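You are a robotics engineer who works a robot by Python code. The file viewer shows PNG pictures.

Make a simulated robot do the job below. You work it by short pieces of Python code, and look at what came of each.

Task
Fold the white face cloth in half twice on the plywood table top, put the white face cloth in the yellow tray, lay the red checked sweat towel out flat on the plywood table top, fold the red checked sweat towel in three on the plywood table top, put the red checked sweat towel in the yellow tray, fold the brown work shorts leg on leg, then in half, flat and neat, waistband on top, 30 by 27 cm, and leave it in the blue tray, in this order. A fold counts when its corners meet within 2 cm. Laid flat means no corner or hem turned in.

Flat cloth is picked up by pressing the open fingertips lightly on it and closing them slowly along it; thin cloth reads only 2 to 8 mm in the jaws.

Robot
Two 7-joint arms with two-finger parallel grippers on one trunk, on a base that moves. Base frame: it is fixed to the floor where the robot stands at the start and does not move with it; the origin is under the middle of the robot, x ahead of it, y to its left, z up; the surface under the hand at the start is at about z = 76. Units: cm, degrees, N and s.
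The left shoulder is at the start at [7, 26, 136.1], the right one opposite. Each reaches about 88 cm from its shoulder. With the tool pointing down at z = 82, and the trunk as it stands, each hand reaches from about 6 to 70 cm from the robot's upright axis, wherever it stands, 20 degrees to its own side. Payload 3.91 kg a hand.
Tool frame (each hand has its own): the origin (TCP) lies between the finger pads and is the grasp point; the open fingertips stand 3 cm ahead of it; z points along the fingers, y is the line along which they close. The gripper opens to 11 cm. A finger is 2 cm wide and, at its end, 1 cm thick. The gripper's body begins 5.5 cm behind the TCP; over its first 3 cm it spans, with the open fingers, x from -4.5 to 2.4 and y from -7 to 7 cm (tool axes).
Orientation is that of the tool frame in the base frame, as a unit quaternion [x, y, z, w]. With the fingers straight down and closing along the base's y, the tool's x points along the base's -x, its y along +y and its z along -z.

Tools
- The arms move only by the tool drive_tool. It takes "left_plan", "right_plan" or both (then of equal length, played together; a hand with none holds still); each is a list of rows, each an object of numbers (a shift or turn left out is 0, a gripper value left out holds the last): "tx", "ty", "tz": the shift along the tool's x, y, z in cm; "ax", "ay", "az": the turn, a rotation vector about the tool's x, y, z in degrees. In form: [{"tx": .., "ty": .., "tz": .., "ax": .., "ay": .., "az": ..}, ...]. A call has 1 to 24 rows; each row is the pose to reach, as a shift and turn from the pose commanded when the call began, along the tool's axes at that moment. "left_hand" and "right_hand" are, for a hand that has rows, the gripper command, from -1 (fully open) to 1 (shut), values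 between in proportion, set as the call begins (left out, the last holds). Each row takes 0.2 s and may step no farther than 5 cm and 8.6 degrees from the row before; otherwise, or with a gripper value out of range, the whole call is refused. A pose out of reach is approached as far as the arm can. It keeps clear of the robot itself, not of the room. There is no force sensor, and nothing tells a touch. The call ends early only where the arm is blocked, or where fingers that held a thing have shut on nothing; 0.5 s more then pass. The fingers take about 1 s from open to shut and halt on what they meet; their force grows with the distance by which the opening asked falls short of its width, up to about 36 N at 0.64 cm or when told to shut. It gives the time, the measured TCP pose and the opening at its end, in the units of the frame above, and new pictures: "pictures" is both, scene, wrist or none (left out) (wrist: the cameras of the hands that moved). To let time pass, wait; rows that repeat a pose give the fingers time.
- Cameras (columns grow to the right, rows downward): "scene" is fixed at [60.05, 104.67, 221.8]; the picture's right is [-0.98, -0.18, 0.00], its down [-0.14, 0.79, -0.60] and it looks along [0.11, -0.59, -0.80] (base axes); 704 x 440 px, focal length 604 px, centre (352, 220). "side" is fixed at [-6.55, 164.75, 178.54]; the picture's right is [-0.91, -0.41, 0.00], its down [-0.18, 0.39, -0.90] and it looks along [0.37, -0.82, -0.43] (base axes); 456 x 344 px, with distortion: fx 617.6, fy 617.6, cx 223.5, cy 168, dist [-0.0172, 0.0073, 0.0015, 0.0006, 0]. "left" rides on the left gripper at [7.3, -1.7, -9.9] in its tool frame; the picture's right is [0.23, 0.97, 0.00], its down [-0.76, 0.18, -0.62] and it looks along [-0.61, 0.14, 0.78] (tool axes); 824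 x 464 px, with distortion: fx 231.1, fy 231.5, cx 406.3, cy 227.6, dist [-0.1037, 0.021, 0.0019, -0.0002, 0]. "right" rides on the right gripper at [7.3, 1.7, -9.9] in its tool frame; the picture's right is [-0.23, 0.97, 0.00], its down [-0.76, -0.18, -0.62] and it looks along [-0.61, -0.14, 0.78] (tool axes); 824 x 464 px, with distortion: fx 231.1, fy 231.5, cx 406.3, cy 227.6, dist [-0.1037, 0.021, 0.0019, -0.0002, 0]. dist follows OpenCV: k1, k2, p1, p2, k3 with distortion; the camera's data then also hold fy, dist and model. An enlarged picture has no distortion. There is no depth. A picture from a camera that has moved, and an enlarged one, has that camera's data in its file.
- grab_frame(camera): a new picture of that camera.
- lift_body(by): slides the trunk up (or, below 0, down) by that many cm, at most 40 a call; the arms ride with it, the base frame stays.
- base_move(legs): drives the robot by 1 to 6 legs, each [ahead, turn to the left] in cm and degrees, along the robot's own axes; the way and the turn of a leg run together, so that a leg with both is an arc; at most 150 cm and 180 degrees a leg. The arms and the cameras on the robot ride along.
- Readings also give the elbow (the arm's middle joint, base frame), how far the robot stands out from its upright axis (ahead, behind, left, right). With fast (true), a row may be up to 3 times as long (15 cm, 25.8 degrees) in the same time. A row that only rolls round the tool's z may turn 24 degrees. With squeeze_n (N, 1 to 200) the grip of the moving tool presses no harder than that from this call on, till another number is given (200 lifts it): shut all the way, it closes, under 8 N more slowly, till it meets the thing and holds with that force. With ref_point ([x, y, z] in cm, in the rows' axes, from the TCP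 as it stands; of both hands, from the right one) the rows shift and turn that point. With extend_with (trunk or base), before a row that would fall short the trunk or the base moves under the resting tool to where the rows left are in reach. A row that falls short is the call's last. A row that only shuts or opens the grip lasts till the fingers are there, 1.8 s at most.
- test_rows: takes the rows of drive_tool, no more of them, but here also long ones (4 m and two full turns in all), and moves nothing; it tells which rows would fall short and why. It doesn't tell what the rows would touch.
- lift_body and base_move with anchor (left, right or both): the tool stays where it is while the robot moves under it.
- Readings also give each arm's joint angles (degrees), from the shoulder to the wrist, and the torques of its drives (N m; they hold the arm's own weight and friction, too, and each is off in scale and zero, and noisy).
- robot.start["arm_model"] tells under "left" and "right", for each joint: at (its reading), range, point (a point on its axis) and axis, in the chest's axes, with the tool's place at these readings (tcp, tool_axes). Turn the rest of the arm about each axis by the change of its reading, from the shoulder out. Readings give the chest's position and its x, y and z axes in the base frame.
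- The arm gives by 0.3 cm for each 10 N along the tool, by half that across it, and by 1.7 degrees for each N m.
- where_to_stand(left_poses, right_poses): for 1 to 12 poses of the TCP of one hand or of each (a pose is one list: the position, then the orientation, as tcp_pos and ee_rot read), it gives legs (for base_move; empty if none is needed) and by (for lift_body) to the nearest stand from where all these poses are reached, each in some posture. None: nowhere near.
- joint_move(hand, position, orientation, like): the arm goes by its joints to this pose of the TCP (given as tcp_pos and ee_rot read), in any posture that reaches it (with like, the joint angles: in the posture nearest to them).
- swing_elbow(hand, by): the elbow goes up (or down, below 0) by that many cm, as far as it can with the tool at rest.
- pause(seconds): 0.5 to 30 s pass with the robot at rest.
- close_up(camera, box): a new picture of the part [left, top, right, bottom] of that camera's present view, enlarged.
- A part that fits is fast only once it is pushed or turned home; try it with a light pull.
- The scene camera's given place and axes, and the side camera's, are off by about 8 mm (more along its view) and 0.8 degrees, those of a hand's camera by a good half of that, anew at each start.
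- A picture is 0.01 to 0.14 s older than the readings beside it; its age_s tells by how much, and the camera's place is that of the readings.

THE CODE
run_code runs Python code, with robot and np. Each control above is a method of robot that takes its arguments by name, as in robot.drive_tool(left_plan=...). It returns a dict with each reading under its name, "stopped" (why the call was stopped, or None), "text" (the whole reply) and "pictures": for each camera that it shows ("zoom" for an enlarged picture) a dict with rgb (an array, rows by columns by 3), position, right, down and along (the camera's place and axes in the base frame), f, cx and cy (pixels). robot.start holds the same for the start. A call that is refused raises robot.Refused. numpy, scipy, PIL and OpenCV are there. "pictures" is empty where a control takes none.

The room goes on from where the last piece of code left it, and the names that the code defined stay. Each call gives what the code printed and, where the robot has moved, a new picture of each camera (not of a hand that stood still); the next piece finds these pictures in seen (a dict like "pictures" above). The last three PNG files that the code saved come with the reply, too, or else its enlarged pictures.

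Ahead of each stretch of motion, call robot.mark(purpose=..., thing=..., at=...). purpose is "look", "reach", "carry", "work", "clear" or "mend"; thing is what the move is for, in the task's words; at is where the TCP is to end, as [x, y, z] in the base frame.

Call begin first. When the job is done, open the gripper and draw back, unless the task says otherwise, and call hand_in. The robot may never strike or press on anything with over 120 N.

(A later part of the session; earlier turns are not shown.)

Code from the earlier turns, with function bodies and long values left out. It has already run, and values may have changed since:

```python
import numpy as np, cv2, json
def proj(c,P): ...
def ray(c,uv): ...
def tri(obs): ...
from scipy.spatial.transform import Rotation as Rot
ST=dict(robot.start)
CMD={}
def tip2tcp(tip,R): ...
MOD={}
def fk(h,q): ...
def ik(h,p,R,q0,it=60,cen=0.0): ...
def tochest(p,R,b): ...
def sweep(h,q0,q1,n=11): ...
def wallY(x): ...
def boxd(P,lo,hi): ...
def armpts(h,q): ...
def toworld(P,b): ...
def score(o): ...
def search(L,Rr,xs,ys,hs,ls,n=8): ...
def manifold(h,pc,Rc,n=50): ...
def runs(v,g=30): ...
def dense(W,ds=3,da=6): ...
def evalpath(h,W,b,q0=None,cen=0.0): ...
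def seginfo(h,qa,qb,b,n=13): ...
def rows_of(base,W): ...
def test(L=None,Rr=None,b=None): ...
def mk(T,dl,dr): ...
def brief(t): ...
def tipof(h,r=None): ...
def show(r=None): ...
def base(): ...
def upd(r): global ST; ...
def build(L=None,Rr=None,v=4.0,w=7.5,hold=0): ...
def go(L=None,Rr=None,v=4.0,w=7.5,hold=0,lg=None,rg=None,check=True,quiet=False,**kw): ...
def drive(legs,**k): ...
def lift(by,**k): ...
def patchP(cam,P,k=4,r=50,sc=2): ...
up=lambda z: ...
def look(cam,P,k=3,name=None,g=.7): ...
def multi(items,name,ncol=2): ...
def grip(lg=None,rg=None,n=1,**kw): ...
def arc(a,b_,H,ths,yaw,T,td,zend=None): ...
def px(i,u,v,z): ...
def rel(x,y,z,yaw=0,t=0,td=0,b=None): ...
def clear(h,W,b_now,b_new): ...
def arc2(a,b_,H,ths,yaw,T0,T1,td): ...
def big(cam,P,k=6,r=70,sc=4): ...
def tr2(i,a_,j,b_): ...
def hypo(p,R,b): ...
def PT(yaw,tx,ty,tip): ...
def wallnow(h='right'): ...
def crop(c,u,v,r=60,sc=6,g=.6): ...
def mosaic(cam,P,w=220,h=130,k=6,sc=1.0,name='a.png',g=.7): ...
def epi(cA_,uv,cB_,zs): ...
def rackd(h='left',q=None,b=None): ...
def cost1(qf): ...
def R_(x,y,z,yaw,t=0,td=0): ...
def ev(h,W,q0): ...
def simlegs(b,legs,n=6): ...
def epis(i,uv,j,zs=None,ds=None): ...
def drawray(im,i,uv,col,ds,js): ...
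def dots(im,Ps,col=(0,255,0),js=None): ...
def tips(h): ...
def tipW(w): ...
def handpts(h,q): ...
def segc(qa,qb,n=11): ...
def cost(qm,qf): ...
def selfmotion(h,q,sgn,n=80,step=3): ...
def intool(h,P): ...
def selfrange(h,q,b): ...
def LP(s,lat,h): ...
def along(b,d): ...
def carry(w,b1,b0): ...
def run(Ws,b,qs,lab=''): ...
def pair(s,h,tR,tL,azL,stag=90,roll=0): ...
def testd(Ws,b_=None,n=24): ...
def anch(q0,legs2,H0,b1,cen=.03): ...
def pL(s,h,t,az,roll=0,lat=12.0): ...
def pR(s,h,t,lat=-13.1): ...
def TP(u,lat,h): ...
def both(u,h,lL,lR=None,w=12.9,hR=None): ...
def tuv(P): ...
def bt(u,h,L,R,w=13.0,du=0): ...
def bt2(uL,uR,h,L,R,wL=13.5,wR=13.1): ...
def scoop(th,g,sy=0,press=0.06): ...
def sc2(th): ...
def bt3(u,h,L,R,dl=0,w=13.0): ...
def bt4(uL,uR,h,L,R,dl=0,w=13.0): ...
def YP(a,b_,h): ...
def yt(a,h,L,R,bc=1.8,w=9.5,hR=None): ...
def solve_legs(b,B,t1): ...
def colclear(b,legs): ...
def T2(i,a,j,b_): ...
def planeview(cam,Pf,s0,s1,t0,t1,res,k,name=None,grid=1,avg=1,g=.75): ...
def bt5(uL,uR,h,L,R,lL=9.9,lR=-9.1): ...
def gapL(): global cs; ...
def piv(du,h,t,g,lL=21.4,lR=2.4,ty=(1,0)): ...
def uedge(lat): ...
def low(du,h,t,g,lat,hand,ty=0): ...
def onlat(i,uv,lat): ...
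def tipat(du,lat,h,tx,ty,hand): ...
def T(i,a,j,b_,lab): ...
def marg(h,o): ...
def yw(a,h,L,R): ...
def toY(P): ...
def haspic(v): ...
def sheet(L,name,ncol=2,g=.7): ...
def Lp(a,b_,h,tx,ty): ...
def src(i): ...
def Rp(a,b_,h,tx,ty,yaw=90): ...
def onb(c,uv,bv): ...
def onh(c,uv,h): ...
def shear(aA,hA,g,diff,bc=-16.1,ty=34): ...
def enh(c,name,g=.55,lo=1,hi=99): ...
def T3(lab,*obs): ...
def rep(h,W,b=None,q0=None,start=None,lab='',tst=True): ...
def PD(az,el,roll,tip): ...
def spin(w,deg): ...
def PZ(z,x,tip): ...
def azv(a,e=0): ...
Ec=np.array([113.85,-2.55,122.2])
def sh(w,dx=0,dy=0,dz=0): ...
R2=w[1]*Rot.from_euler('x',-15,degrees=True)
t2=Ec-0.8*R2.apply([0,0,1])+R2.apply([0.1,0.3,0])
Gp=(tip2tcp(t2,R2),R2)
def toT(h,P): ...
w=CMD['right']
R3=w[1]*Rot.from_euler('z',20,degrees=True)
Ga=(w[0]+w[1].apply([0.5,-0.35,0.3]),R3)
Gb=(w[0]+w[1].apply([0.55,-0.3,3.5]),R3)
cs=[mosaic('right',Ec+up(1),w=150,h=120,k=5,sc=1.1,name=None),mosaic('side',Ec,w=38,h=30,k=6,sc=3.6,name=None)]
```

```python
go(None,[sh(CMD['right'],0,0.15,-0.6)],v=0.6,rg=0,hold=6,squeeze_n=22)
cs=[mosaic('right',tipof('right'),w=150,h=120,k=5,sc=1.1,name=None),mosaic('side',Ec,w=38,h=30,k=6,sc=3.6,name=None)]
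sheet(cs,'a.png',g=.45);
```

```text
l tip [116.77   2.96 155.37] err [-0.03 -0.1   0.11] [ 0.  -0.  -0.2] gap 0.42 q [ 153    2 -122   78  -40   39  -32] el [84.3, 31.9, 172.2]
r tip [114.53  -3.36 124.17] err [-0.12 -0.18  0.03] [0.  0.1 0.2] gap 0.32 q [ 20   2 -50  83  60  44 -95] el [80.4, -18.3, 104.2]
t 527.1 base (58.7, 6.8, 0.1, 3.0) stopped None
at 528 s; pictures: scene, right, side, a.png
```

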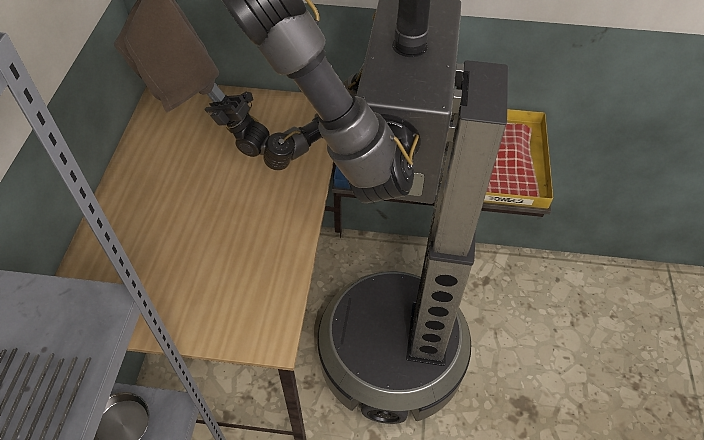

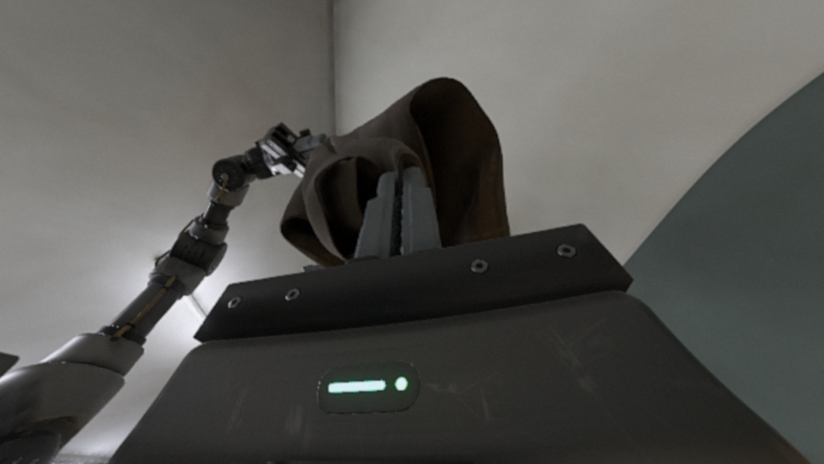

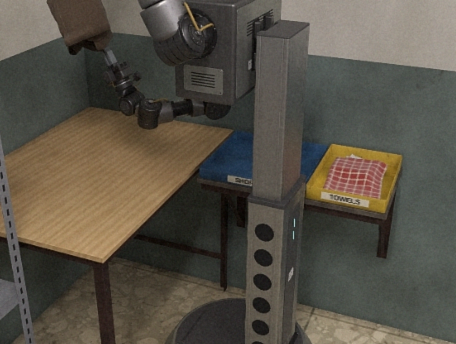

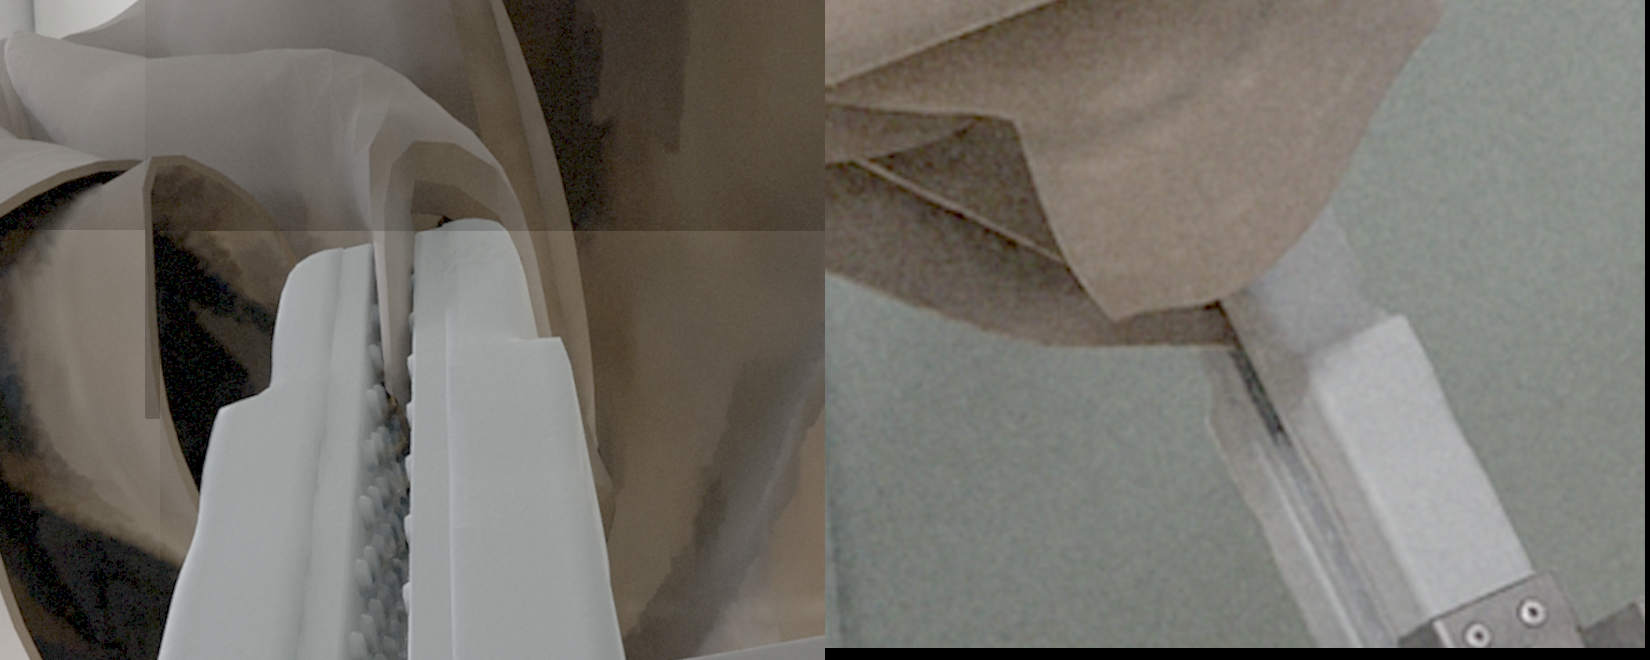

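```python
L0=CMD['left']; print(L0[1].apply([1,0,0]),L0[1].apply([0,0,1]),CMD['right'][1].apply([1,0,0]))
def Lk(tip,R=L0[1]): return (tip2tcp(tip,R),R)
WL=[Lk([119,12,146]),Lk([119,16,134]),Lk([117,13,121])]
WR=[PZ(azv(0,25),[0,-1,0],[113,-8,127]),PZ(azv(0,-8),[0,-1,0],[113,-10,134]),PZ(azv(0,-35),[0,-1,0],[113,-10,140])]
ol=rep('left',WL); orr=rep('right',WR); print(testd(list(zip(WL,WR))))
print([round(float(np.linalg.norm(tipW(a)-tipW(b_))),1) for a,b_ in zip(WL,WR)])
```

```text
[ 0.6  -0.5   0.62] [ 0.5  -0.37 -0.78] [-0.29 -0.95  0.12]
 l (0.0, 19, 57, 11) [ 107   26 -102  114  -55  -18  -43] el [100.  47. 149.] rack 9.7 every row is in reach
 r (14.7, 0, 27, 4) [  31  -23  -22  144   79  -63 -172] el [ 86.  -3. 111.]  right hand would fall short: row 10, 11, 12, 13, 14, 15 (row 10: joint 4 at its end (1 is at the shoulder); short by 2.0 cm and 7.0 degrees; another p
right hand would fall short: row 9, 10, 11, 12, 13, 14, 15 (row 9: joint 4 at its end (1 is at the shoulder); short by 1.0 cm and 3.0 degrees; another posture of the arm reaches the last pose; with extend_with the robot looks for a place from which the rows are in reach)
[28.2, 26.7, 30.1]
at 528 s; pictures: scene, side
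```

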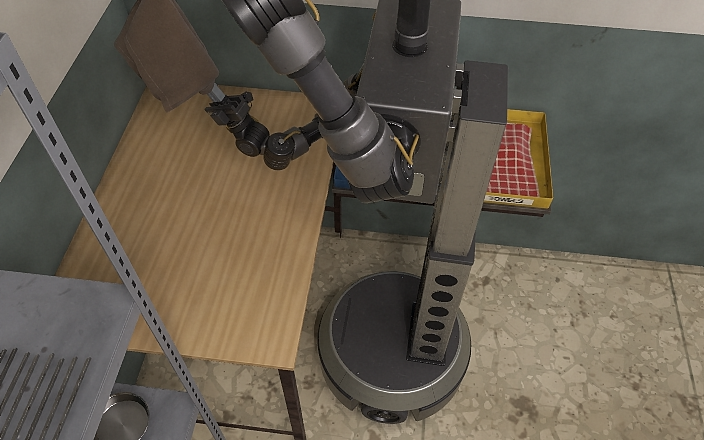

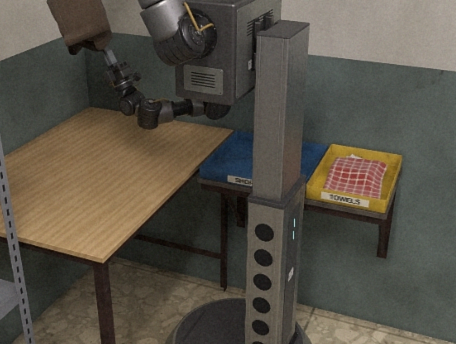

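```python
for xe,ze,ye,el in [(126,135,-12,-35),(128,135,-14,-40),(124,132,-16,-35)]:
    WR=[PZ(azv(0,25),[0,-1,0],[119,-8,126]),PZ(azv(0,-8),[0,-1,0],[xe-1,ye+1,131]),PZ(azv(0,el),[0,-1,0],[xe,ye,ze])]
    o=rep('right',WR); print(marg('right',o))
WL=[Lk([120,10,146]),Lk([122,12,133]),Lk([123,9,119])]; rep('left',WL);
```

```text
r (7.3, 0, 27, 10) [  52  -20   -7  107   84  -69 -172] el [ 95.  -6. 120.]  right hand would fall short: row 12, 13, 14, 15 (row 12: joint 5 at its end (1 is at the shoulder); short by 0.7 cm and 3.0 degrees; another posture o
[82  3 98 21  0 46  0]
 r (0.0, 0, 21, 10) [  63   12  -32  104   43 -115 -100] el [100. -25. 124.]  every row is in reach
[82 24 98 23 20  0 64]
 r (7.4, 0, 27, 10) [  46  -11   -8  115   84  -79 -172] el [ 94. -11. 115.]  right hand would fall short: row 12, 13, 14, 15 (row 12: joint 5 at its end (1 is at the shoulder); short by 0.6 cm and 6.0 degrees; another posture o
[82 10 98 16  0 36  0]
 l (0.0, 19, 57, 11) [ 102   19 -103   97  -51  -15  -52] el [102.  42. 146.] rack 11.7 every row is in reach
at 528 s; pictures: scene, side
```

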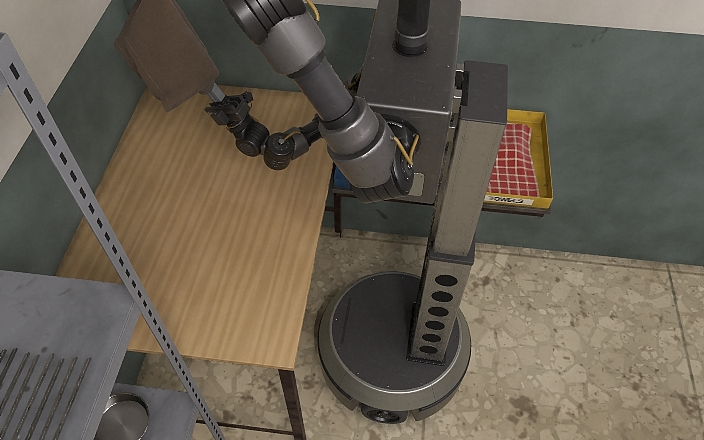

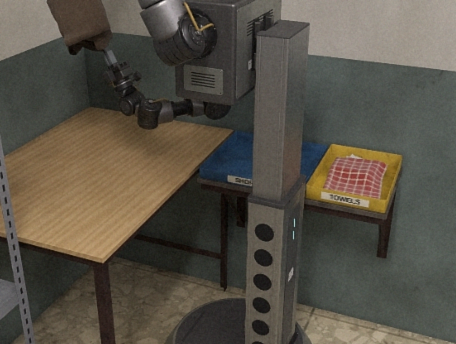

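```python
def ikm(h,w,b,q0,cen=0.03,n=4):
    q=np.array(q0,float)
    for _ in range(n): q,e=ik(h,*tochest(*w,b),q,cen=cen)
    lo,hi=MOD[h]['rng'].T; return q,e,np.minimum(q-lo,hi-q)
b0=(0,0,0,6.5)
for yy in (-20,):
  for el in (-20,-35,-50):
    for zz in (115,125,135,142):
        row=[]
        for xx in (50,56,62,68,74,80):
            q,e,m=ikm('right',PZ(azv(0,el),[0,-1,0],[xx,yy,zz]),b0,[40,0,0,110,0,-90,-90])
            row.append('%3d'%m.min() +('j%d'%(m.argmin()+1))+('(%d)'%q[2]) if e<0.2 else '   x    ')
        print(yy,el,zz,row)
```

```text
-20 -20 115 ['  0j2(-1)', ' 14j4(-21)', ' 24j4(-38)', ' 35j2(-29)', ' 33j2(-26)', ' 29j2(-22)']
-20 -20 125 ['   x    ', '  4j4(-18)', ' 16j4(-52)', ' 28j4(-40)', ' 34j2(-25)', ' 30j2(-21)']
-20 -20 135 ['   x    ', '  1j4(-20)', ' 13j4(-20)', ' 25j4(-22)', ' 31j2(-19)', ' 28j2(-17)']
-20 -20 142 ['   x    ', '   x    ', '  7j6(-18)', ' 17j6(-17)', ' 26j6(-15)', ' 25j2(-13)']
-20 -35 115 ['  3j4(-16)', ' 13j4(-26)', ' 24j4(-29)', ' 34j2(-22)', ' 29j2(-18)', ' 26j2(-16)']
-20 -35 125 ['   x    ', '  7j6(-19)', ' 14j6(-19)', ' 21j6(-16)', ' 26j2(-13)', ' 24j2(-12)']
-20 -35 135 ['   x    ', '   x    ', '  0j6(-13)', '  8j6(-14)', ' 18j6(-11)', ' 22j2(-9)']
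-20 -35 142 ['   x    ', '   x    ', '   x    ', '  1j6(-13)', ' 11j6(-10)', ' 21j2(-8)']
-20 -50 115 ['  3j6(-18)', '  8j6(-18)', ' 13j6(-16)', ' 20j6(-12)', ' 22j2(-9)', ' 22j2(-8)']
-20 -50 125 ['   x    ', '   x    ', '   x    ', '  6j6(-12)', ' 15j6(-9)', ' 20j2(-7)']
-20 -50 135 ['   x    ', '   x    ', '   x    ', '   x    ', '  5j6(-8)', ' 16j6(-6)']
-20 -50 142 ['   x    ', '   x    ', '   x    ', '   x    ', '  1j6(-7)', ' 13j6(-5)']
at 528 s; pictures: none, as the robot has not moved
```

```python
for az,el,ro,tip in [(15,-20,-30,[120,-3,135]),(20,-20,-30,[119,0,135]),(10,-20,-40,[121,-6,135]),(20,-15,-35,[119,-2,137])]:
    WR=[PD(3,28,-85,[118,-6,126]),PD(az*.6,2,-60,[tip[0],tip[1]-2,131]),PD(az,el,ro,tip)]
    o=rep('right',WR,lab=str((az,el,ro))); print(marg('right',o))
```

```text
Traceback (most recent call last):
  File "code317", line 3, in <module>
    o=rep('right',WR,lab=str((az,el,ro))); print(marg('right',o))
  File "code291", line 8, in rep
    D=[D[i] for i in idx]; s=test(D if h=='left' else None,D if h=='right' else None,b)[:150]
                             ~~~~^^^^^^^^^^^^^^^^^^^^^^^^^^^^^^^^^^^^^^^^^^^^^^^^^^^^^^
  File "code16", line 13, in test
    if W: kw[h+'_plan']=rows_of(CMD[h],[hypo(p,R,b) if b else (p,R) for p,R in W])
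                        ~~~~~~~^^^^^^^^^^^^^^^^^^^^^^^^^^^^^^^^^^^^^^^^^^^^^^^^^^^
  File "code16", line 5, in rows_of
    r=row(base,p,R); a=np.array([r['ax'],r['ay'],r['az']]); n=np.linalg.norm(a)
TypeError: 'list' object is not callable
at 528 s; pictures: none, as the robot has not moved
```

```python
import ast
defs={}
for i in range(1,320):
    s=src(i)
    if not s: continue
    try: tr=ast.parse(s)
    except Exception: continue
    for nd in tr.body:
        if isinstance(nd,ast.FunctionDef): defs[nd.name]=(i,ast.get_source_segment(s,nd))
bad=[k for k in defs if not callable(globals().get(k))]; print(bad)
exec(defs['row'][1]); print(defs['row'])
for az,el,ro,tip in [(15,-20,-30,[120,-3,135]),(20,-20,-30,[119,0,135]),(10,-20,-40,[121,-6,135]),(20,-15,-35,[119,-2,137])]:
    WR=[PD(3,28,-85,[118,-6,126]),PD(az*.6,2,-60,[tip[0],tip[1]-2,131]),PD(az,el,ro,tip)]
    o=rep('right',WR,lab=str((az,el,ro))); print(marg('right',o))
```

```text
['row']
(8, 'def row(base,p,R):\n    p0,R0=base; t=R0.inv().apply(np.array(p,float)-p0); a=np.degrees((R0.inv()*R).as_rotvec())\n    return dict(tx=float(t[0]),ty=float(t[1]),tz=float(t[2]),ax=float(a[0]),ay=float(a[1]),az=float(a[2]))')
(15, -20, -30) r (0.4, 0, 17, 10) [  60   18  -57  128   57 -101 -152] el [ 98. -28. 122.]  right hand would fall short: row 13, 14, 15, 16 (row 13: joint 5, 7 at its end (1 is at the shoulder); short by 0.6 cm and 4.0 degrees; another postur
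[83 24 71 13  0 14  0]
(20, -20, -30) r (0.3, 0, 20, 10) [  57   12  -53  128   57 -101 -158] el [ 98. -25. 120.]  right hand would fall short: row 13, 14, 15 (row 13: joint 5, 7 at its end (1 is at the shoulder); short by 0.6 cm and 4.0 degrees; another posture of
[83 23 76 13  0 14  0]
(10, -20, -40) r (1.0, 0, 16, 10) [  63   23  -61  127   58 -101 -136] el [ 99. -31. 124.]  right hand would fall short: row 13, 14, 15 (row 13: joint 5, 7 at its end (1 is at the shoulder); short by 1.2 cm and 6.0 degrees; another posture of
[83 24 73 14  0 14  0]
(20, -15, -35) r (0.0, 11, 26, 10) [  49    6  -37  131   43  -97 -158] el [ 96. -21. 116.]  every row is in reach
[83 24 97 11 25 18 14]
at 528 s; pictures: scene, side
```

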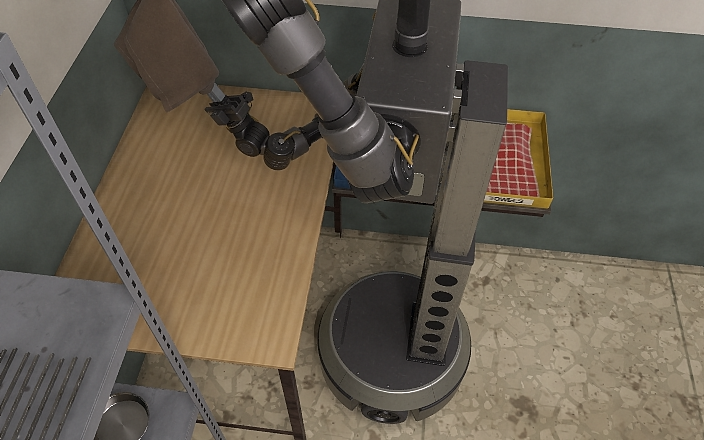

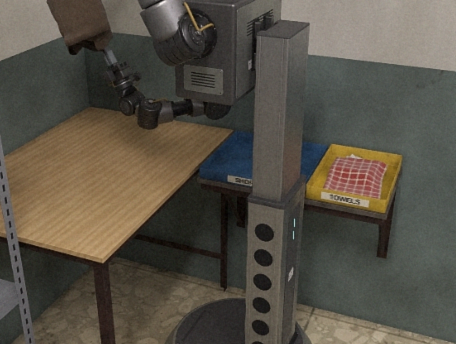

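```python
for az,el,ro,tip in [(22,-18,-50,[122,-1,134]),(25,-20,-50,[122,2,132]),(18,-18,-50,[124,-3,134])]:
    WR=[PD(az*.7,30,-85,[120,-3,127]),PD(az,4,-70,[tip[0]+1,tip[1]-1,131]),PD(az,el,ro,tip)]
    o=rep('right',WR,lab=str((az,el,ro))); print(marg('right',o))
WL=[Lk([120,13,147]),Lk([122,17,133]),Lk([122,17,118])]; rep('left',WL);
```

```text
(22, -18, -50) r (0.0, 8, 15, 10) [ 84  29 -62 122 -76 -56   9] el [100. -35. 137.]  every row is in reach
[85 24 85 20  8 51 75]
(25, -20, -50) r (0.0, 11, 17, 10) [ 79  25 -59 119 -73 -56   2] el [101. -33. 134.]  every row is in reach
[85 24 88 22 11 53 75]
(18, -18, -50) r (0.0, 3, 16, 10) [ 78  27 -53 119 -81 -59   6] el [100. -34. 134.]  every row is in reach
[85 24 94 22  3 49 75]
 l (0.0, 19, 57, 11) [ 100   31 -101  105  -51  -16  -58] el [ 99.  50. 145.] rack 8.8 every row is in reach
at 528 s; pictures: scene, side
```

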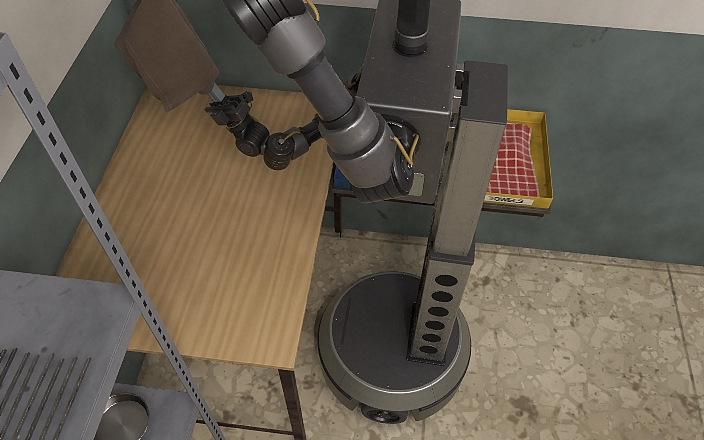

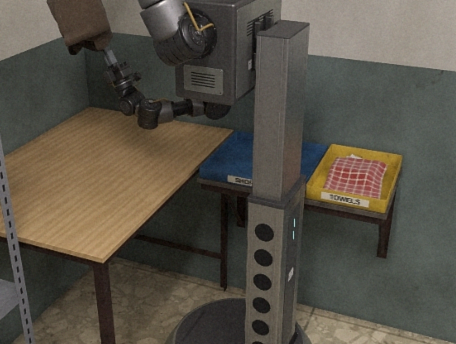

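```python
az,el,ro,tip=(25,-22,-50,[122,1,133])
WR=[PD(az*.7,30,-85,[120,-3,127]),PD(az,4,-70,[tip[0]+1,tip[1]-1,131]),PD(az,el,ro,tip)]
WL=[Lk([120,13,147]),Lk([122,18,132]),Lk([122,16,114])]
print(testd(list(zip(WL,WR))))
robot.mark(purpose='work',thing='brown work shorts',at=[float(x) for x in WR[-1][0]])
go(WL,WR,v=3.2,w=7)
print(rackd(),wallnow())
cs=multi([('side',(120,8,112),2.2),('scene',(120,8,112),2)],'a.png')
```

```text
every row is in reach
l tip [121.96  15.86 114.14] err [-0.04 -0.13  0.13] [-0.2 -0.2 -0.1] gap 0.42 q [ 108   24 -124  105  -31  -16  -53] el [99.8, 46.3, 148.7]
r tip [121.87   0.8  133.02] err [-0.13 -0.2   0.02] [ 0.2 -0.   0.1] gap 0.34 q [ 84  27 -61 120 -76 -52   7] el [100.7, -33.8, 136.8]
t 532.0 base (58.7, 6.8, 0.1, 3.1) stopped None
9.9 17.2
at 534 s; pictures: scene, right, left, side, a.png
```

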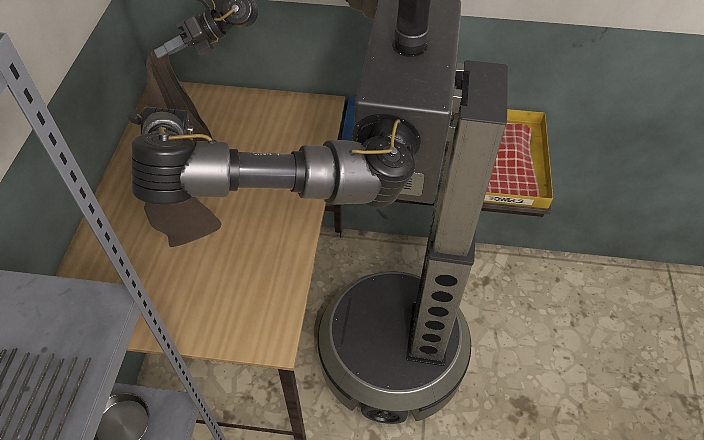

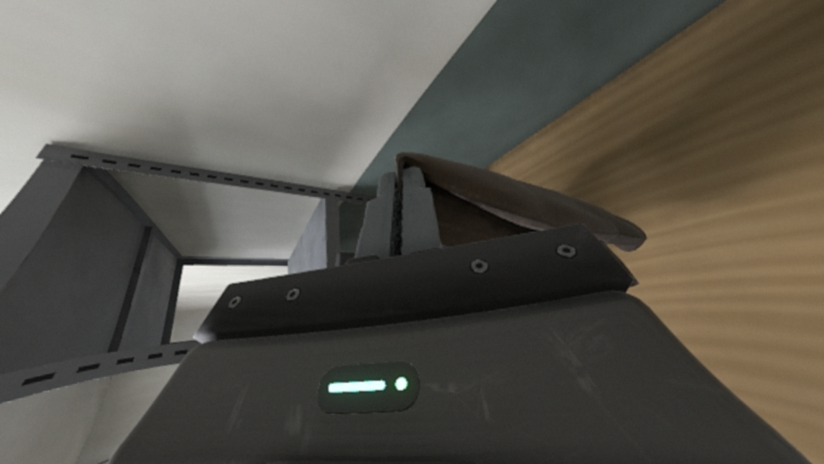

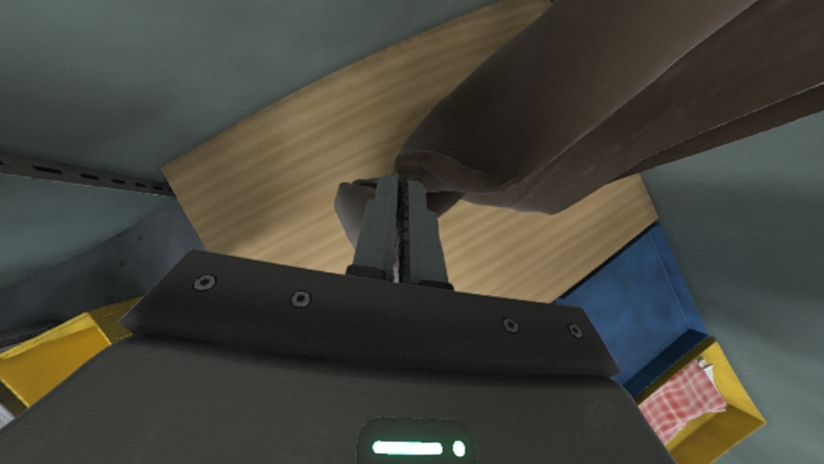

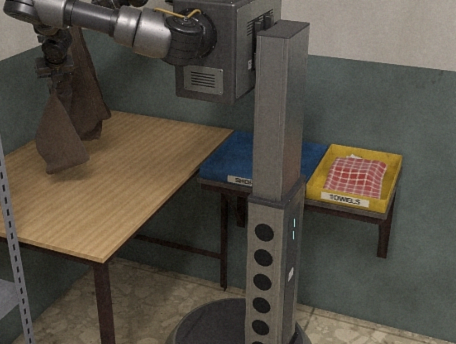

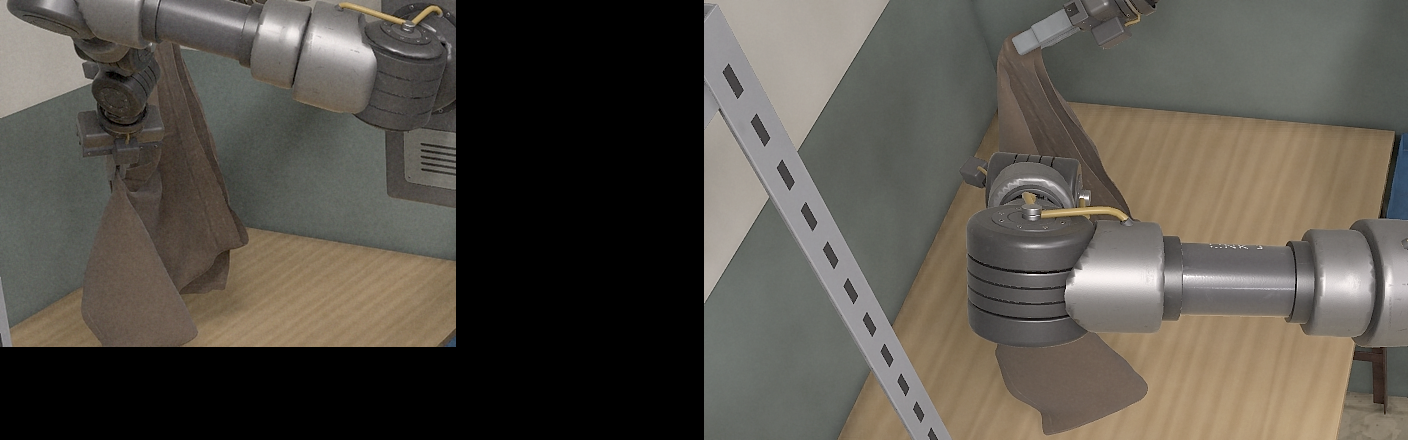

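```python
L0=CMD['left']
WL=[sh(L0,0,0,-3.5),PD(-40,-45,50,[113,24,111]),PD(-45,-30,105,[108,23,104]),PD(-45,-20,150,[106,20,100])]
o=rep('left',WL); print(marg('left',o))
```

```text
l (0.0, 18, 70, 24) [ 24  52 -74 118  12 -19  12] el [ 77.  61. 116.] rack 9.1 every row is in reach
[ 64  49  27  18  38  84 117]
at 539 s; pictures: scene, side
```

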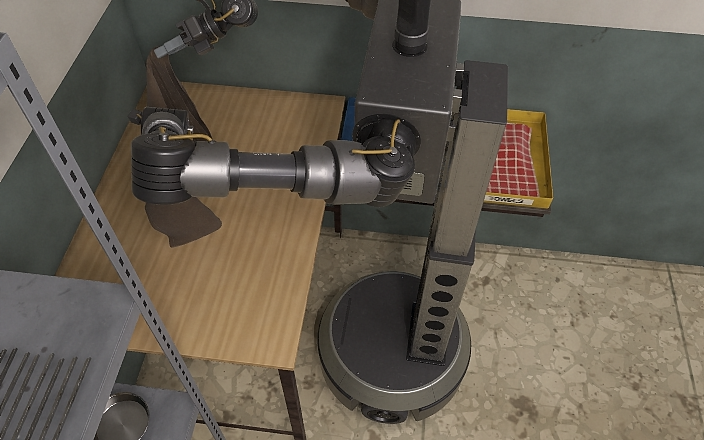

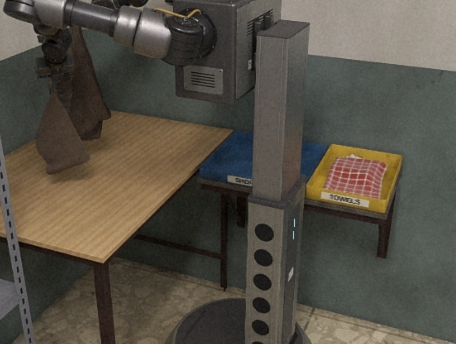

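```python
robot.mark(purpose='reach',thing='brown work shorts',at=[104,22,101])
grip(5,None,squeeze_n=200)
go(WL,None,v=3.5,w=8.3)
robot.pause(seconds=1)
hA=mosaic('left',(118,2,105),w=300,h=330,k=2.5,sc=1.3,name=None); enh(hA,'a.png',g=.3)
cs=multi([('side',(120,2,107),2.5),('scene',(120,2,107),2.4)],'b.png',); print(ST['right_finger_gap'])
```

```text
l tip [121.97  15.85 114.1 ] err [-0.03 -0.14  0.09] [-0.2 -0.1 -0.1] gap 5.02 q [ 108   24 -124  105  -31  -16  -53] el [99.9, 46.2, 148.7]
r tip [121.89   0.8  132.97] err [-0.11 -0.2  -0.03] [ 0.2 -0.   0.1] gap 0.34 q [ 84  27 -61 120 -76 -52   7] el [100.7, -33.7, 136.8]
t 539.3 base (58.8, 6.8, 0.1, 3.1) stopped None
l tip [106.    19.88 100.06] err [-0.01 -0.12  0.05] [ 0.  -0.1  0.1] gap 5.02 q [  52   50 -115  118   36  -21   18] el [85.4, 60.2, 121.9]
r tip [121.9    0.82 132.98] err [-0.1  -0.18 -0.02] [ 0.2 -0.   0.1] gap 0.34 q [ 84  27 -61 120 -76 -52   7] el [100.7, -33.7, 136.8]
t 544.5 base (58.8, 6.8, 0.1, 3.1) stopped None
0.34
at 548 s; pictures: scene, left, side, a.png, b.png
```

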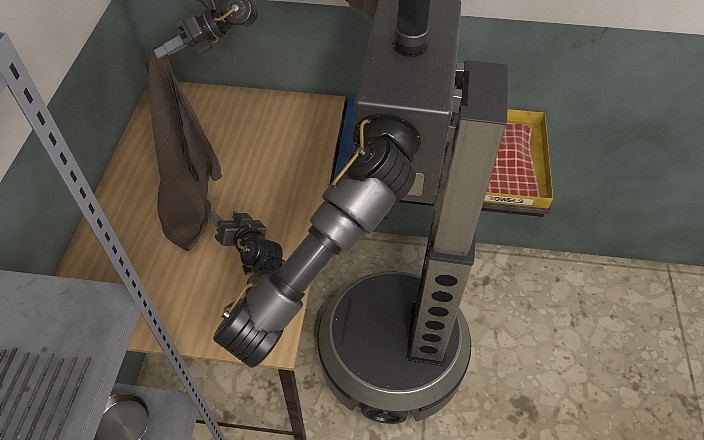

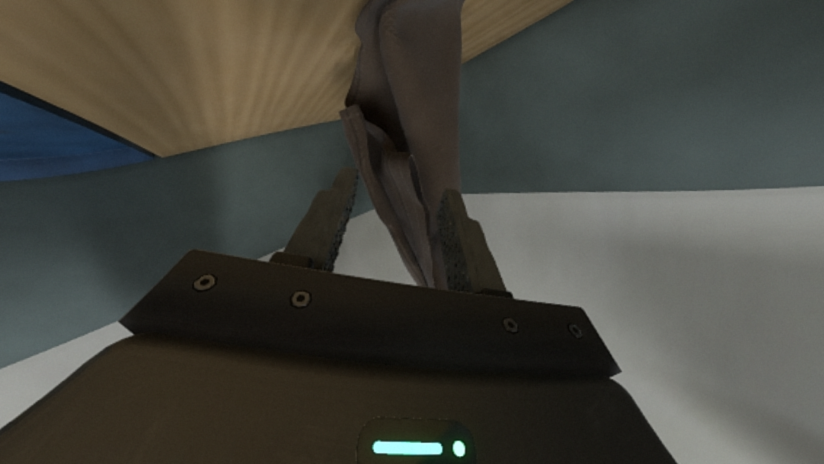

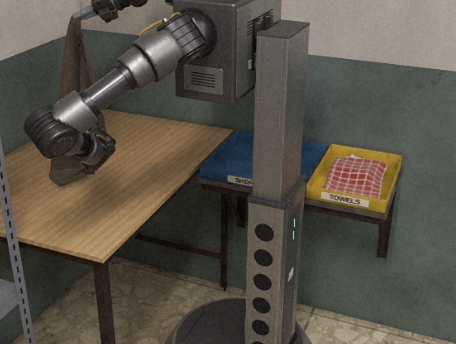

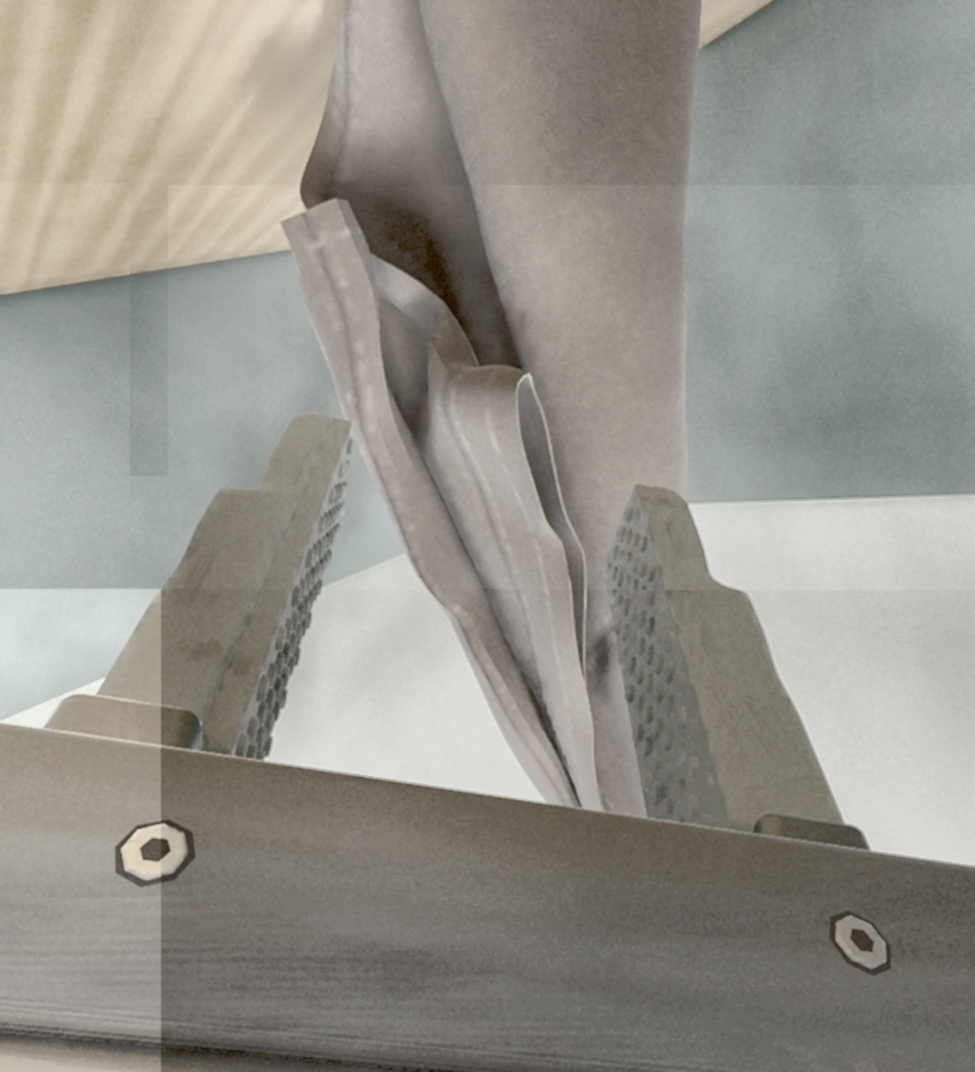

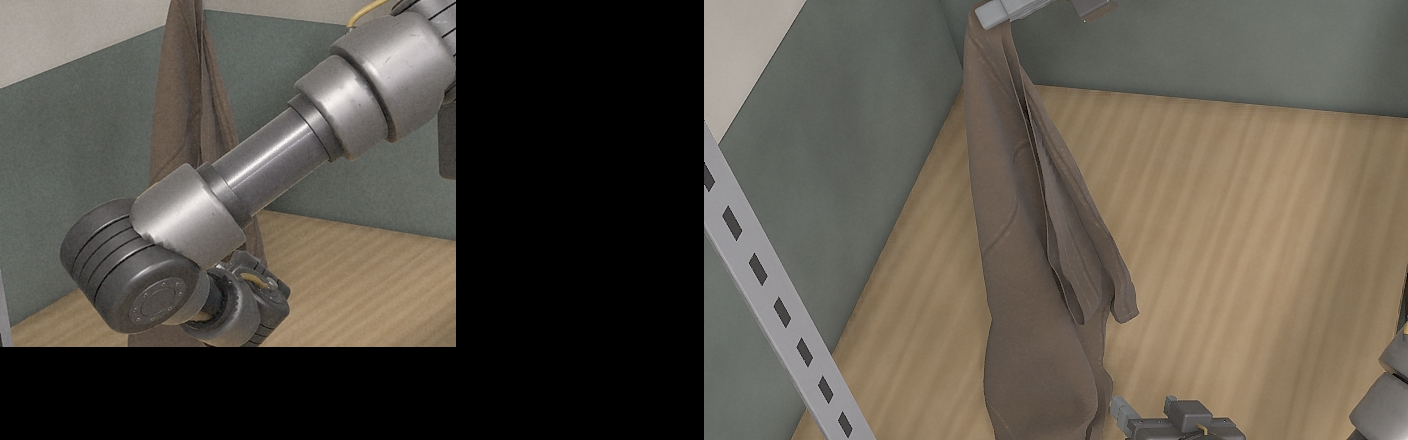

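```python
Pb=T3('B',(hA,(527,376)),(cs[1],(1082-704,323)))
cs=[mosaic('left',Pb+up(3),w=100,h=130,k=6,sc=1.3,name=None),mosaic('scene',Pb+up(8),w=44,h=72,k=6,sc=2.35,name=None)]
for c in cs: c['rgb']=enh(c,None,g=.6)
sheet(cs,'a.png',g=.8); print(np.linalg.norm(Pb-tipof('right')))
```

```text
B [116.6   9.2  98.4] [0.16 0.16]
35.96236546609205
at 548 s; pictures: a.png
```

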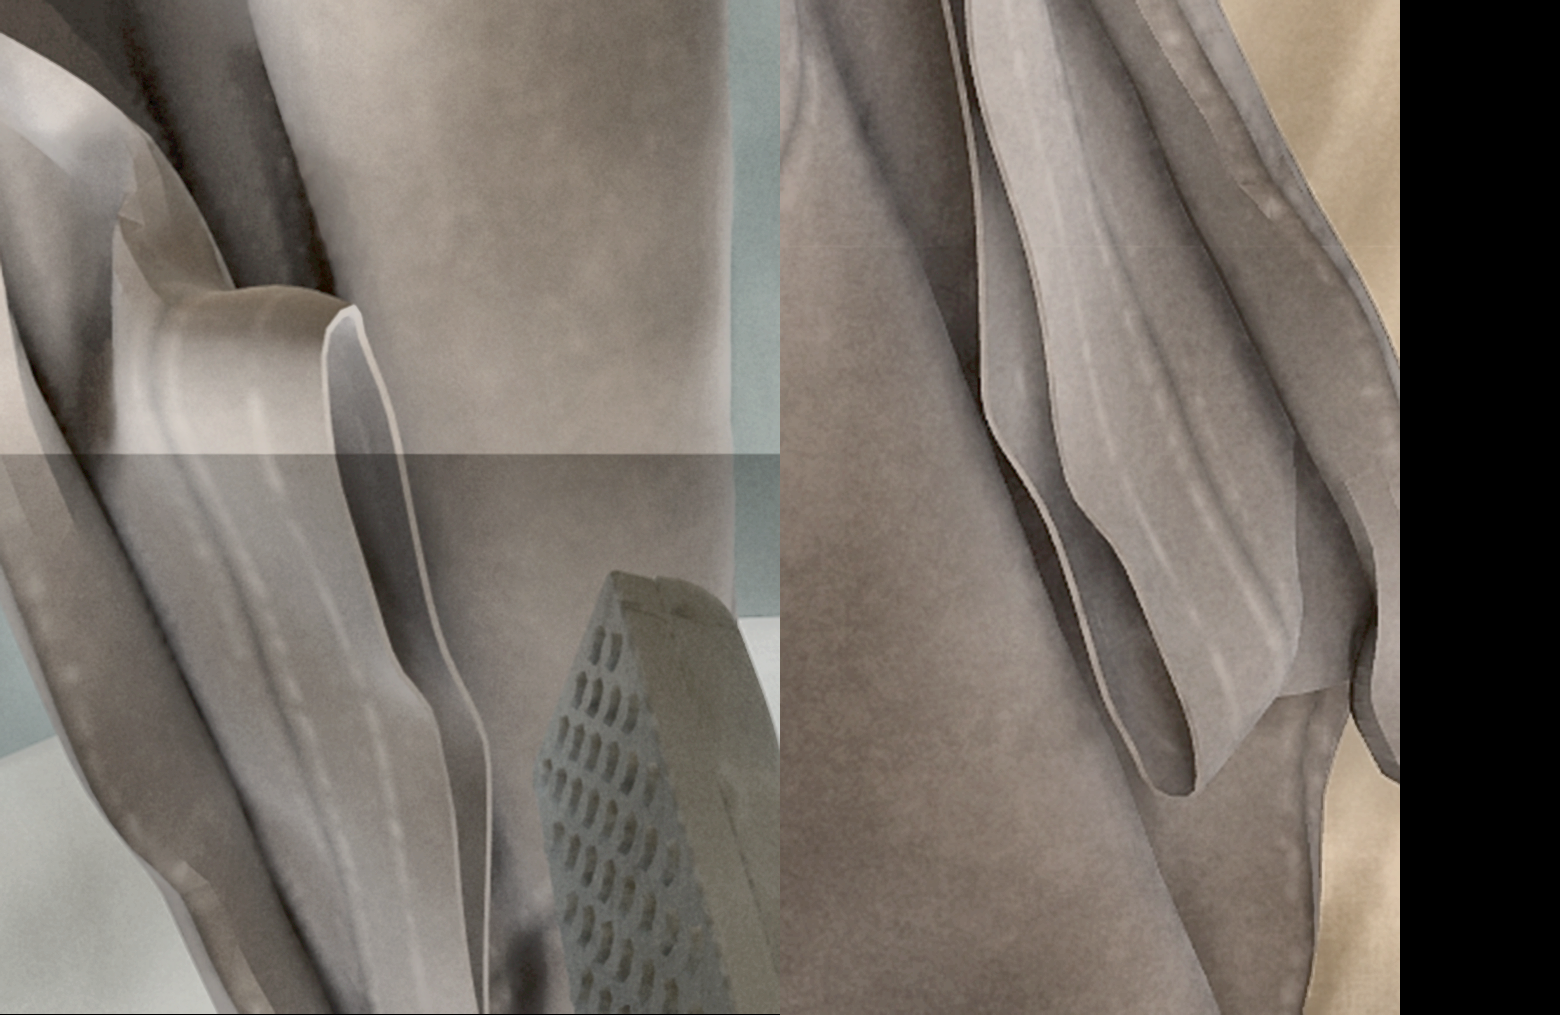

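```python
Q={}
for lab,a_,b_ in [('apex',(352,309),(1178,795)),('kinkN',(430,712),(1080,505)),('kinkN2',(398,660),(1110,540)),('kinkF',(485,735),(985,408)),('F2',(440,650),(1040,505)),('band',(240,288),(1280,697)),('dash',(257,410),(1225,680)),('hip',(120,215),(1297,590))]:
    P,e=tr2(0,a_,1,b_); Q[lab]=P; print(lab,P.round(1),e)
# match edge curves by epipolar search
def match(c0,uv,c1,poly):
    best=None
    for a,b_ in zip(poly[:-1],poly[1:]):
        for t in np.linspace(0,1,30):
            p=np.array(a)*(1-t)+np.array(b_)*t; P,e=tri([(c0,uv),(c1,p-np.array(c1['off']))])
            if best is None or e[0]<best[0]: best=(e[0],P,p)
    return best[1].round(1),round(float(best[0]),2),best[2].round()
near=[(1194,780),(1188,720),(1160,640),(1110,540),(1080,505),(1055,430),(1030,270),(975,80)]
far=[(1155,785),(1110,710),(1060,550),(985,408),(978,200)]
for uv in [(325,380),(335,470),(370,590)]: print('near',match(cs[0],uv,cs[1],near))
for uv in [(385,385),(405,470),(425,590)]: print('far',match(cs[0],uv,cs[1],far))
for uv in [(257,410),(275,470),(335,600)]: print('dash',match(cs[0],uv,cs[1],[(1240,725),(1225,680),(1165,575),(1110,470),(1090,380)]))
```

```text
apex [116.6   9.3  98.4] 0.1
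kinkN [117.4   8.  105.1] 0.08
kinkN2 [117.1   7.9 104.1] 0.07
kinkF [119.3   7.  106.3] 0.05
F2 [118.5   7.5 104.3] 0.11
band [116.2   6.5  97.7] 0.65
dash [116.1   7.2  99.5] 0.01
hip [117.5   2.1  95.7] 0.53
near (array([116.2,   8.9,  99.3]), 0.0, array([1191.,  753.]))
near (array([119.7,   4.2, 101.1]), 0.0, array([1072.,  482.]))
near (array([119.5,   4.6, 103.4]), 0.0, array([1052.,  413.]))
far (array([118.1,   8.1,  99.7]), 0.0, array([1105.,  693.]))
far (array([118.2,   7.9, 101.1]), 0.0, array([1086.,  633.]))
far (array([120.7,   4.8, 103.8]), 0.01, array([985., 401.]))
dash (array([120.3,   1.6,  99.8]), 0.0, array([1100.,  423.]))
dash (array([120.1,   2. , 101. ]), 0.0, array([1094.,  399.]))
dash (array([114.6,   9.7, 102.3]), 0.0, array([1229.,  691.]))
at 548 s; pictures: none, as the robot has not moved
```

```python
for az in (-75,-85):
    zB=azv(az,-10); GB=PZ(zB,[-0.15,0.2,-1],[116.75,6.7,99.15]); o=rep('left',[sh(GB,0,0,-9),sh(GB,0,0,-3.6),GB]); print(marg('left',o))
```

```text
l (0.0, 26, 67, 22) [ 50  28 -88  75   0  25  57] el [ 93.  48. 117.] rack 10.3 every row is in reach
[115  51  36  26  50  86 113]
 l (0.0, 26, 67, 22) [ 54  25 -89  66  -8  39  57] el [ 95.  46. 118.] rack 8.2 every row is in reach
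[114  48  36  26  50  70 113]
at 548 s; pictures: scene, side
```

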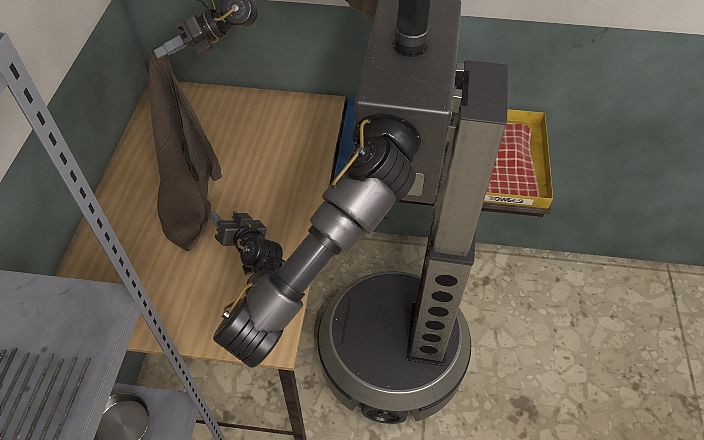

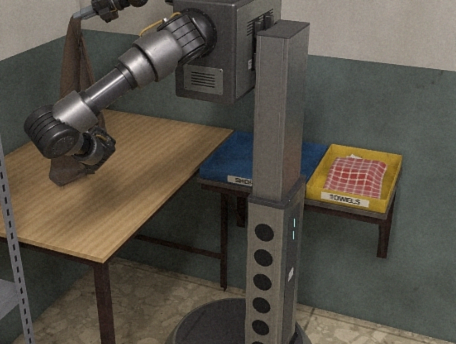

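```python
zB=azv(-80,-10); GB=PZ(zB,[-0.15,0.2,-1],[116.8,6.7,99.15])
robot.mark(purpose='reach',thing='brown work shorts',at=[float(x) for x in GB[0]])
mid=PZ(azv(-66,-13),[-0.05,0.3,-1],[113.5,14.5,100])
go([mid,sh(GB,0,0,-3.6)],None,v=[3,1.8],w=7,lg=4.2)
print(rackd())
cs=[mosaic('left',Pb+up(1),w=130,h=130,k=6,sc=1.0,name=None),mosaic('scene',Pb+up(1),w=36,h=36,k=6,sc=3.6,name=None)]
sheet(cs,'a.png',g=.5);
```

```text
l tip [116.22   9.99  99.87] err [ 0.03 -0.2   0.08] [-0.2  0.   0.1] gap 4.2 q [  60   30 -107   74   15   33   70] el [94.7, 49.5, 121.4]
r tip [121.92   0.83 133.  ] err [-0.08 -0.17 -0.  ] [ 0.2 -0.   0.1] gap 0.34 q [ 84  27 -61 120 -76 -52   7] el [100.7, -33.7, 136.8]
t 550.9 base (58.7, 6.8, 0.1, 3.1) stopped None
11.2
at 553 s; pictures: scene, left, side, a.png
```

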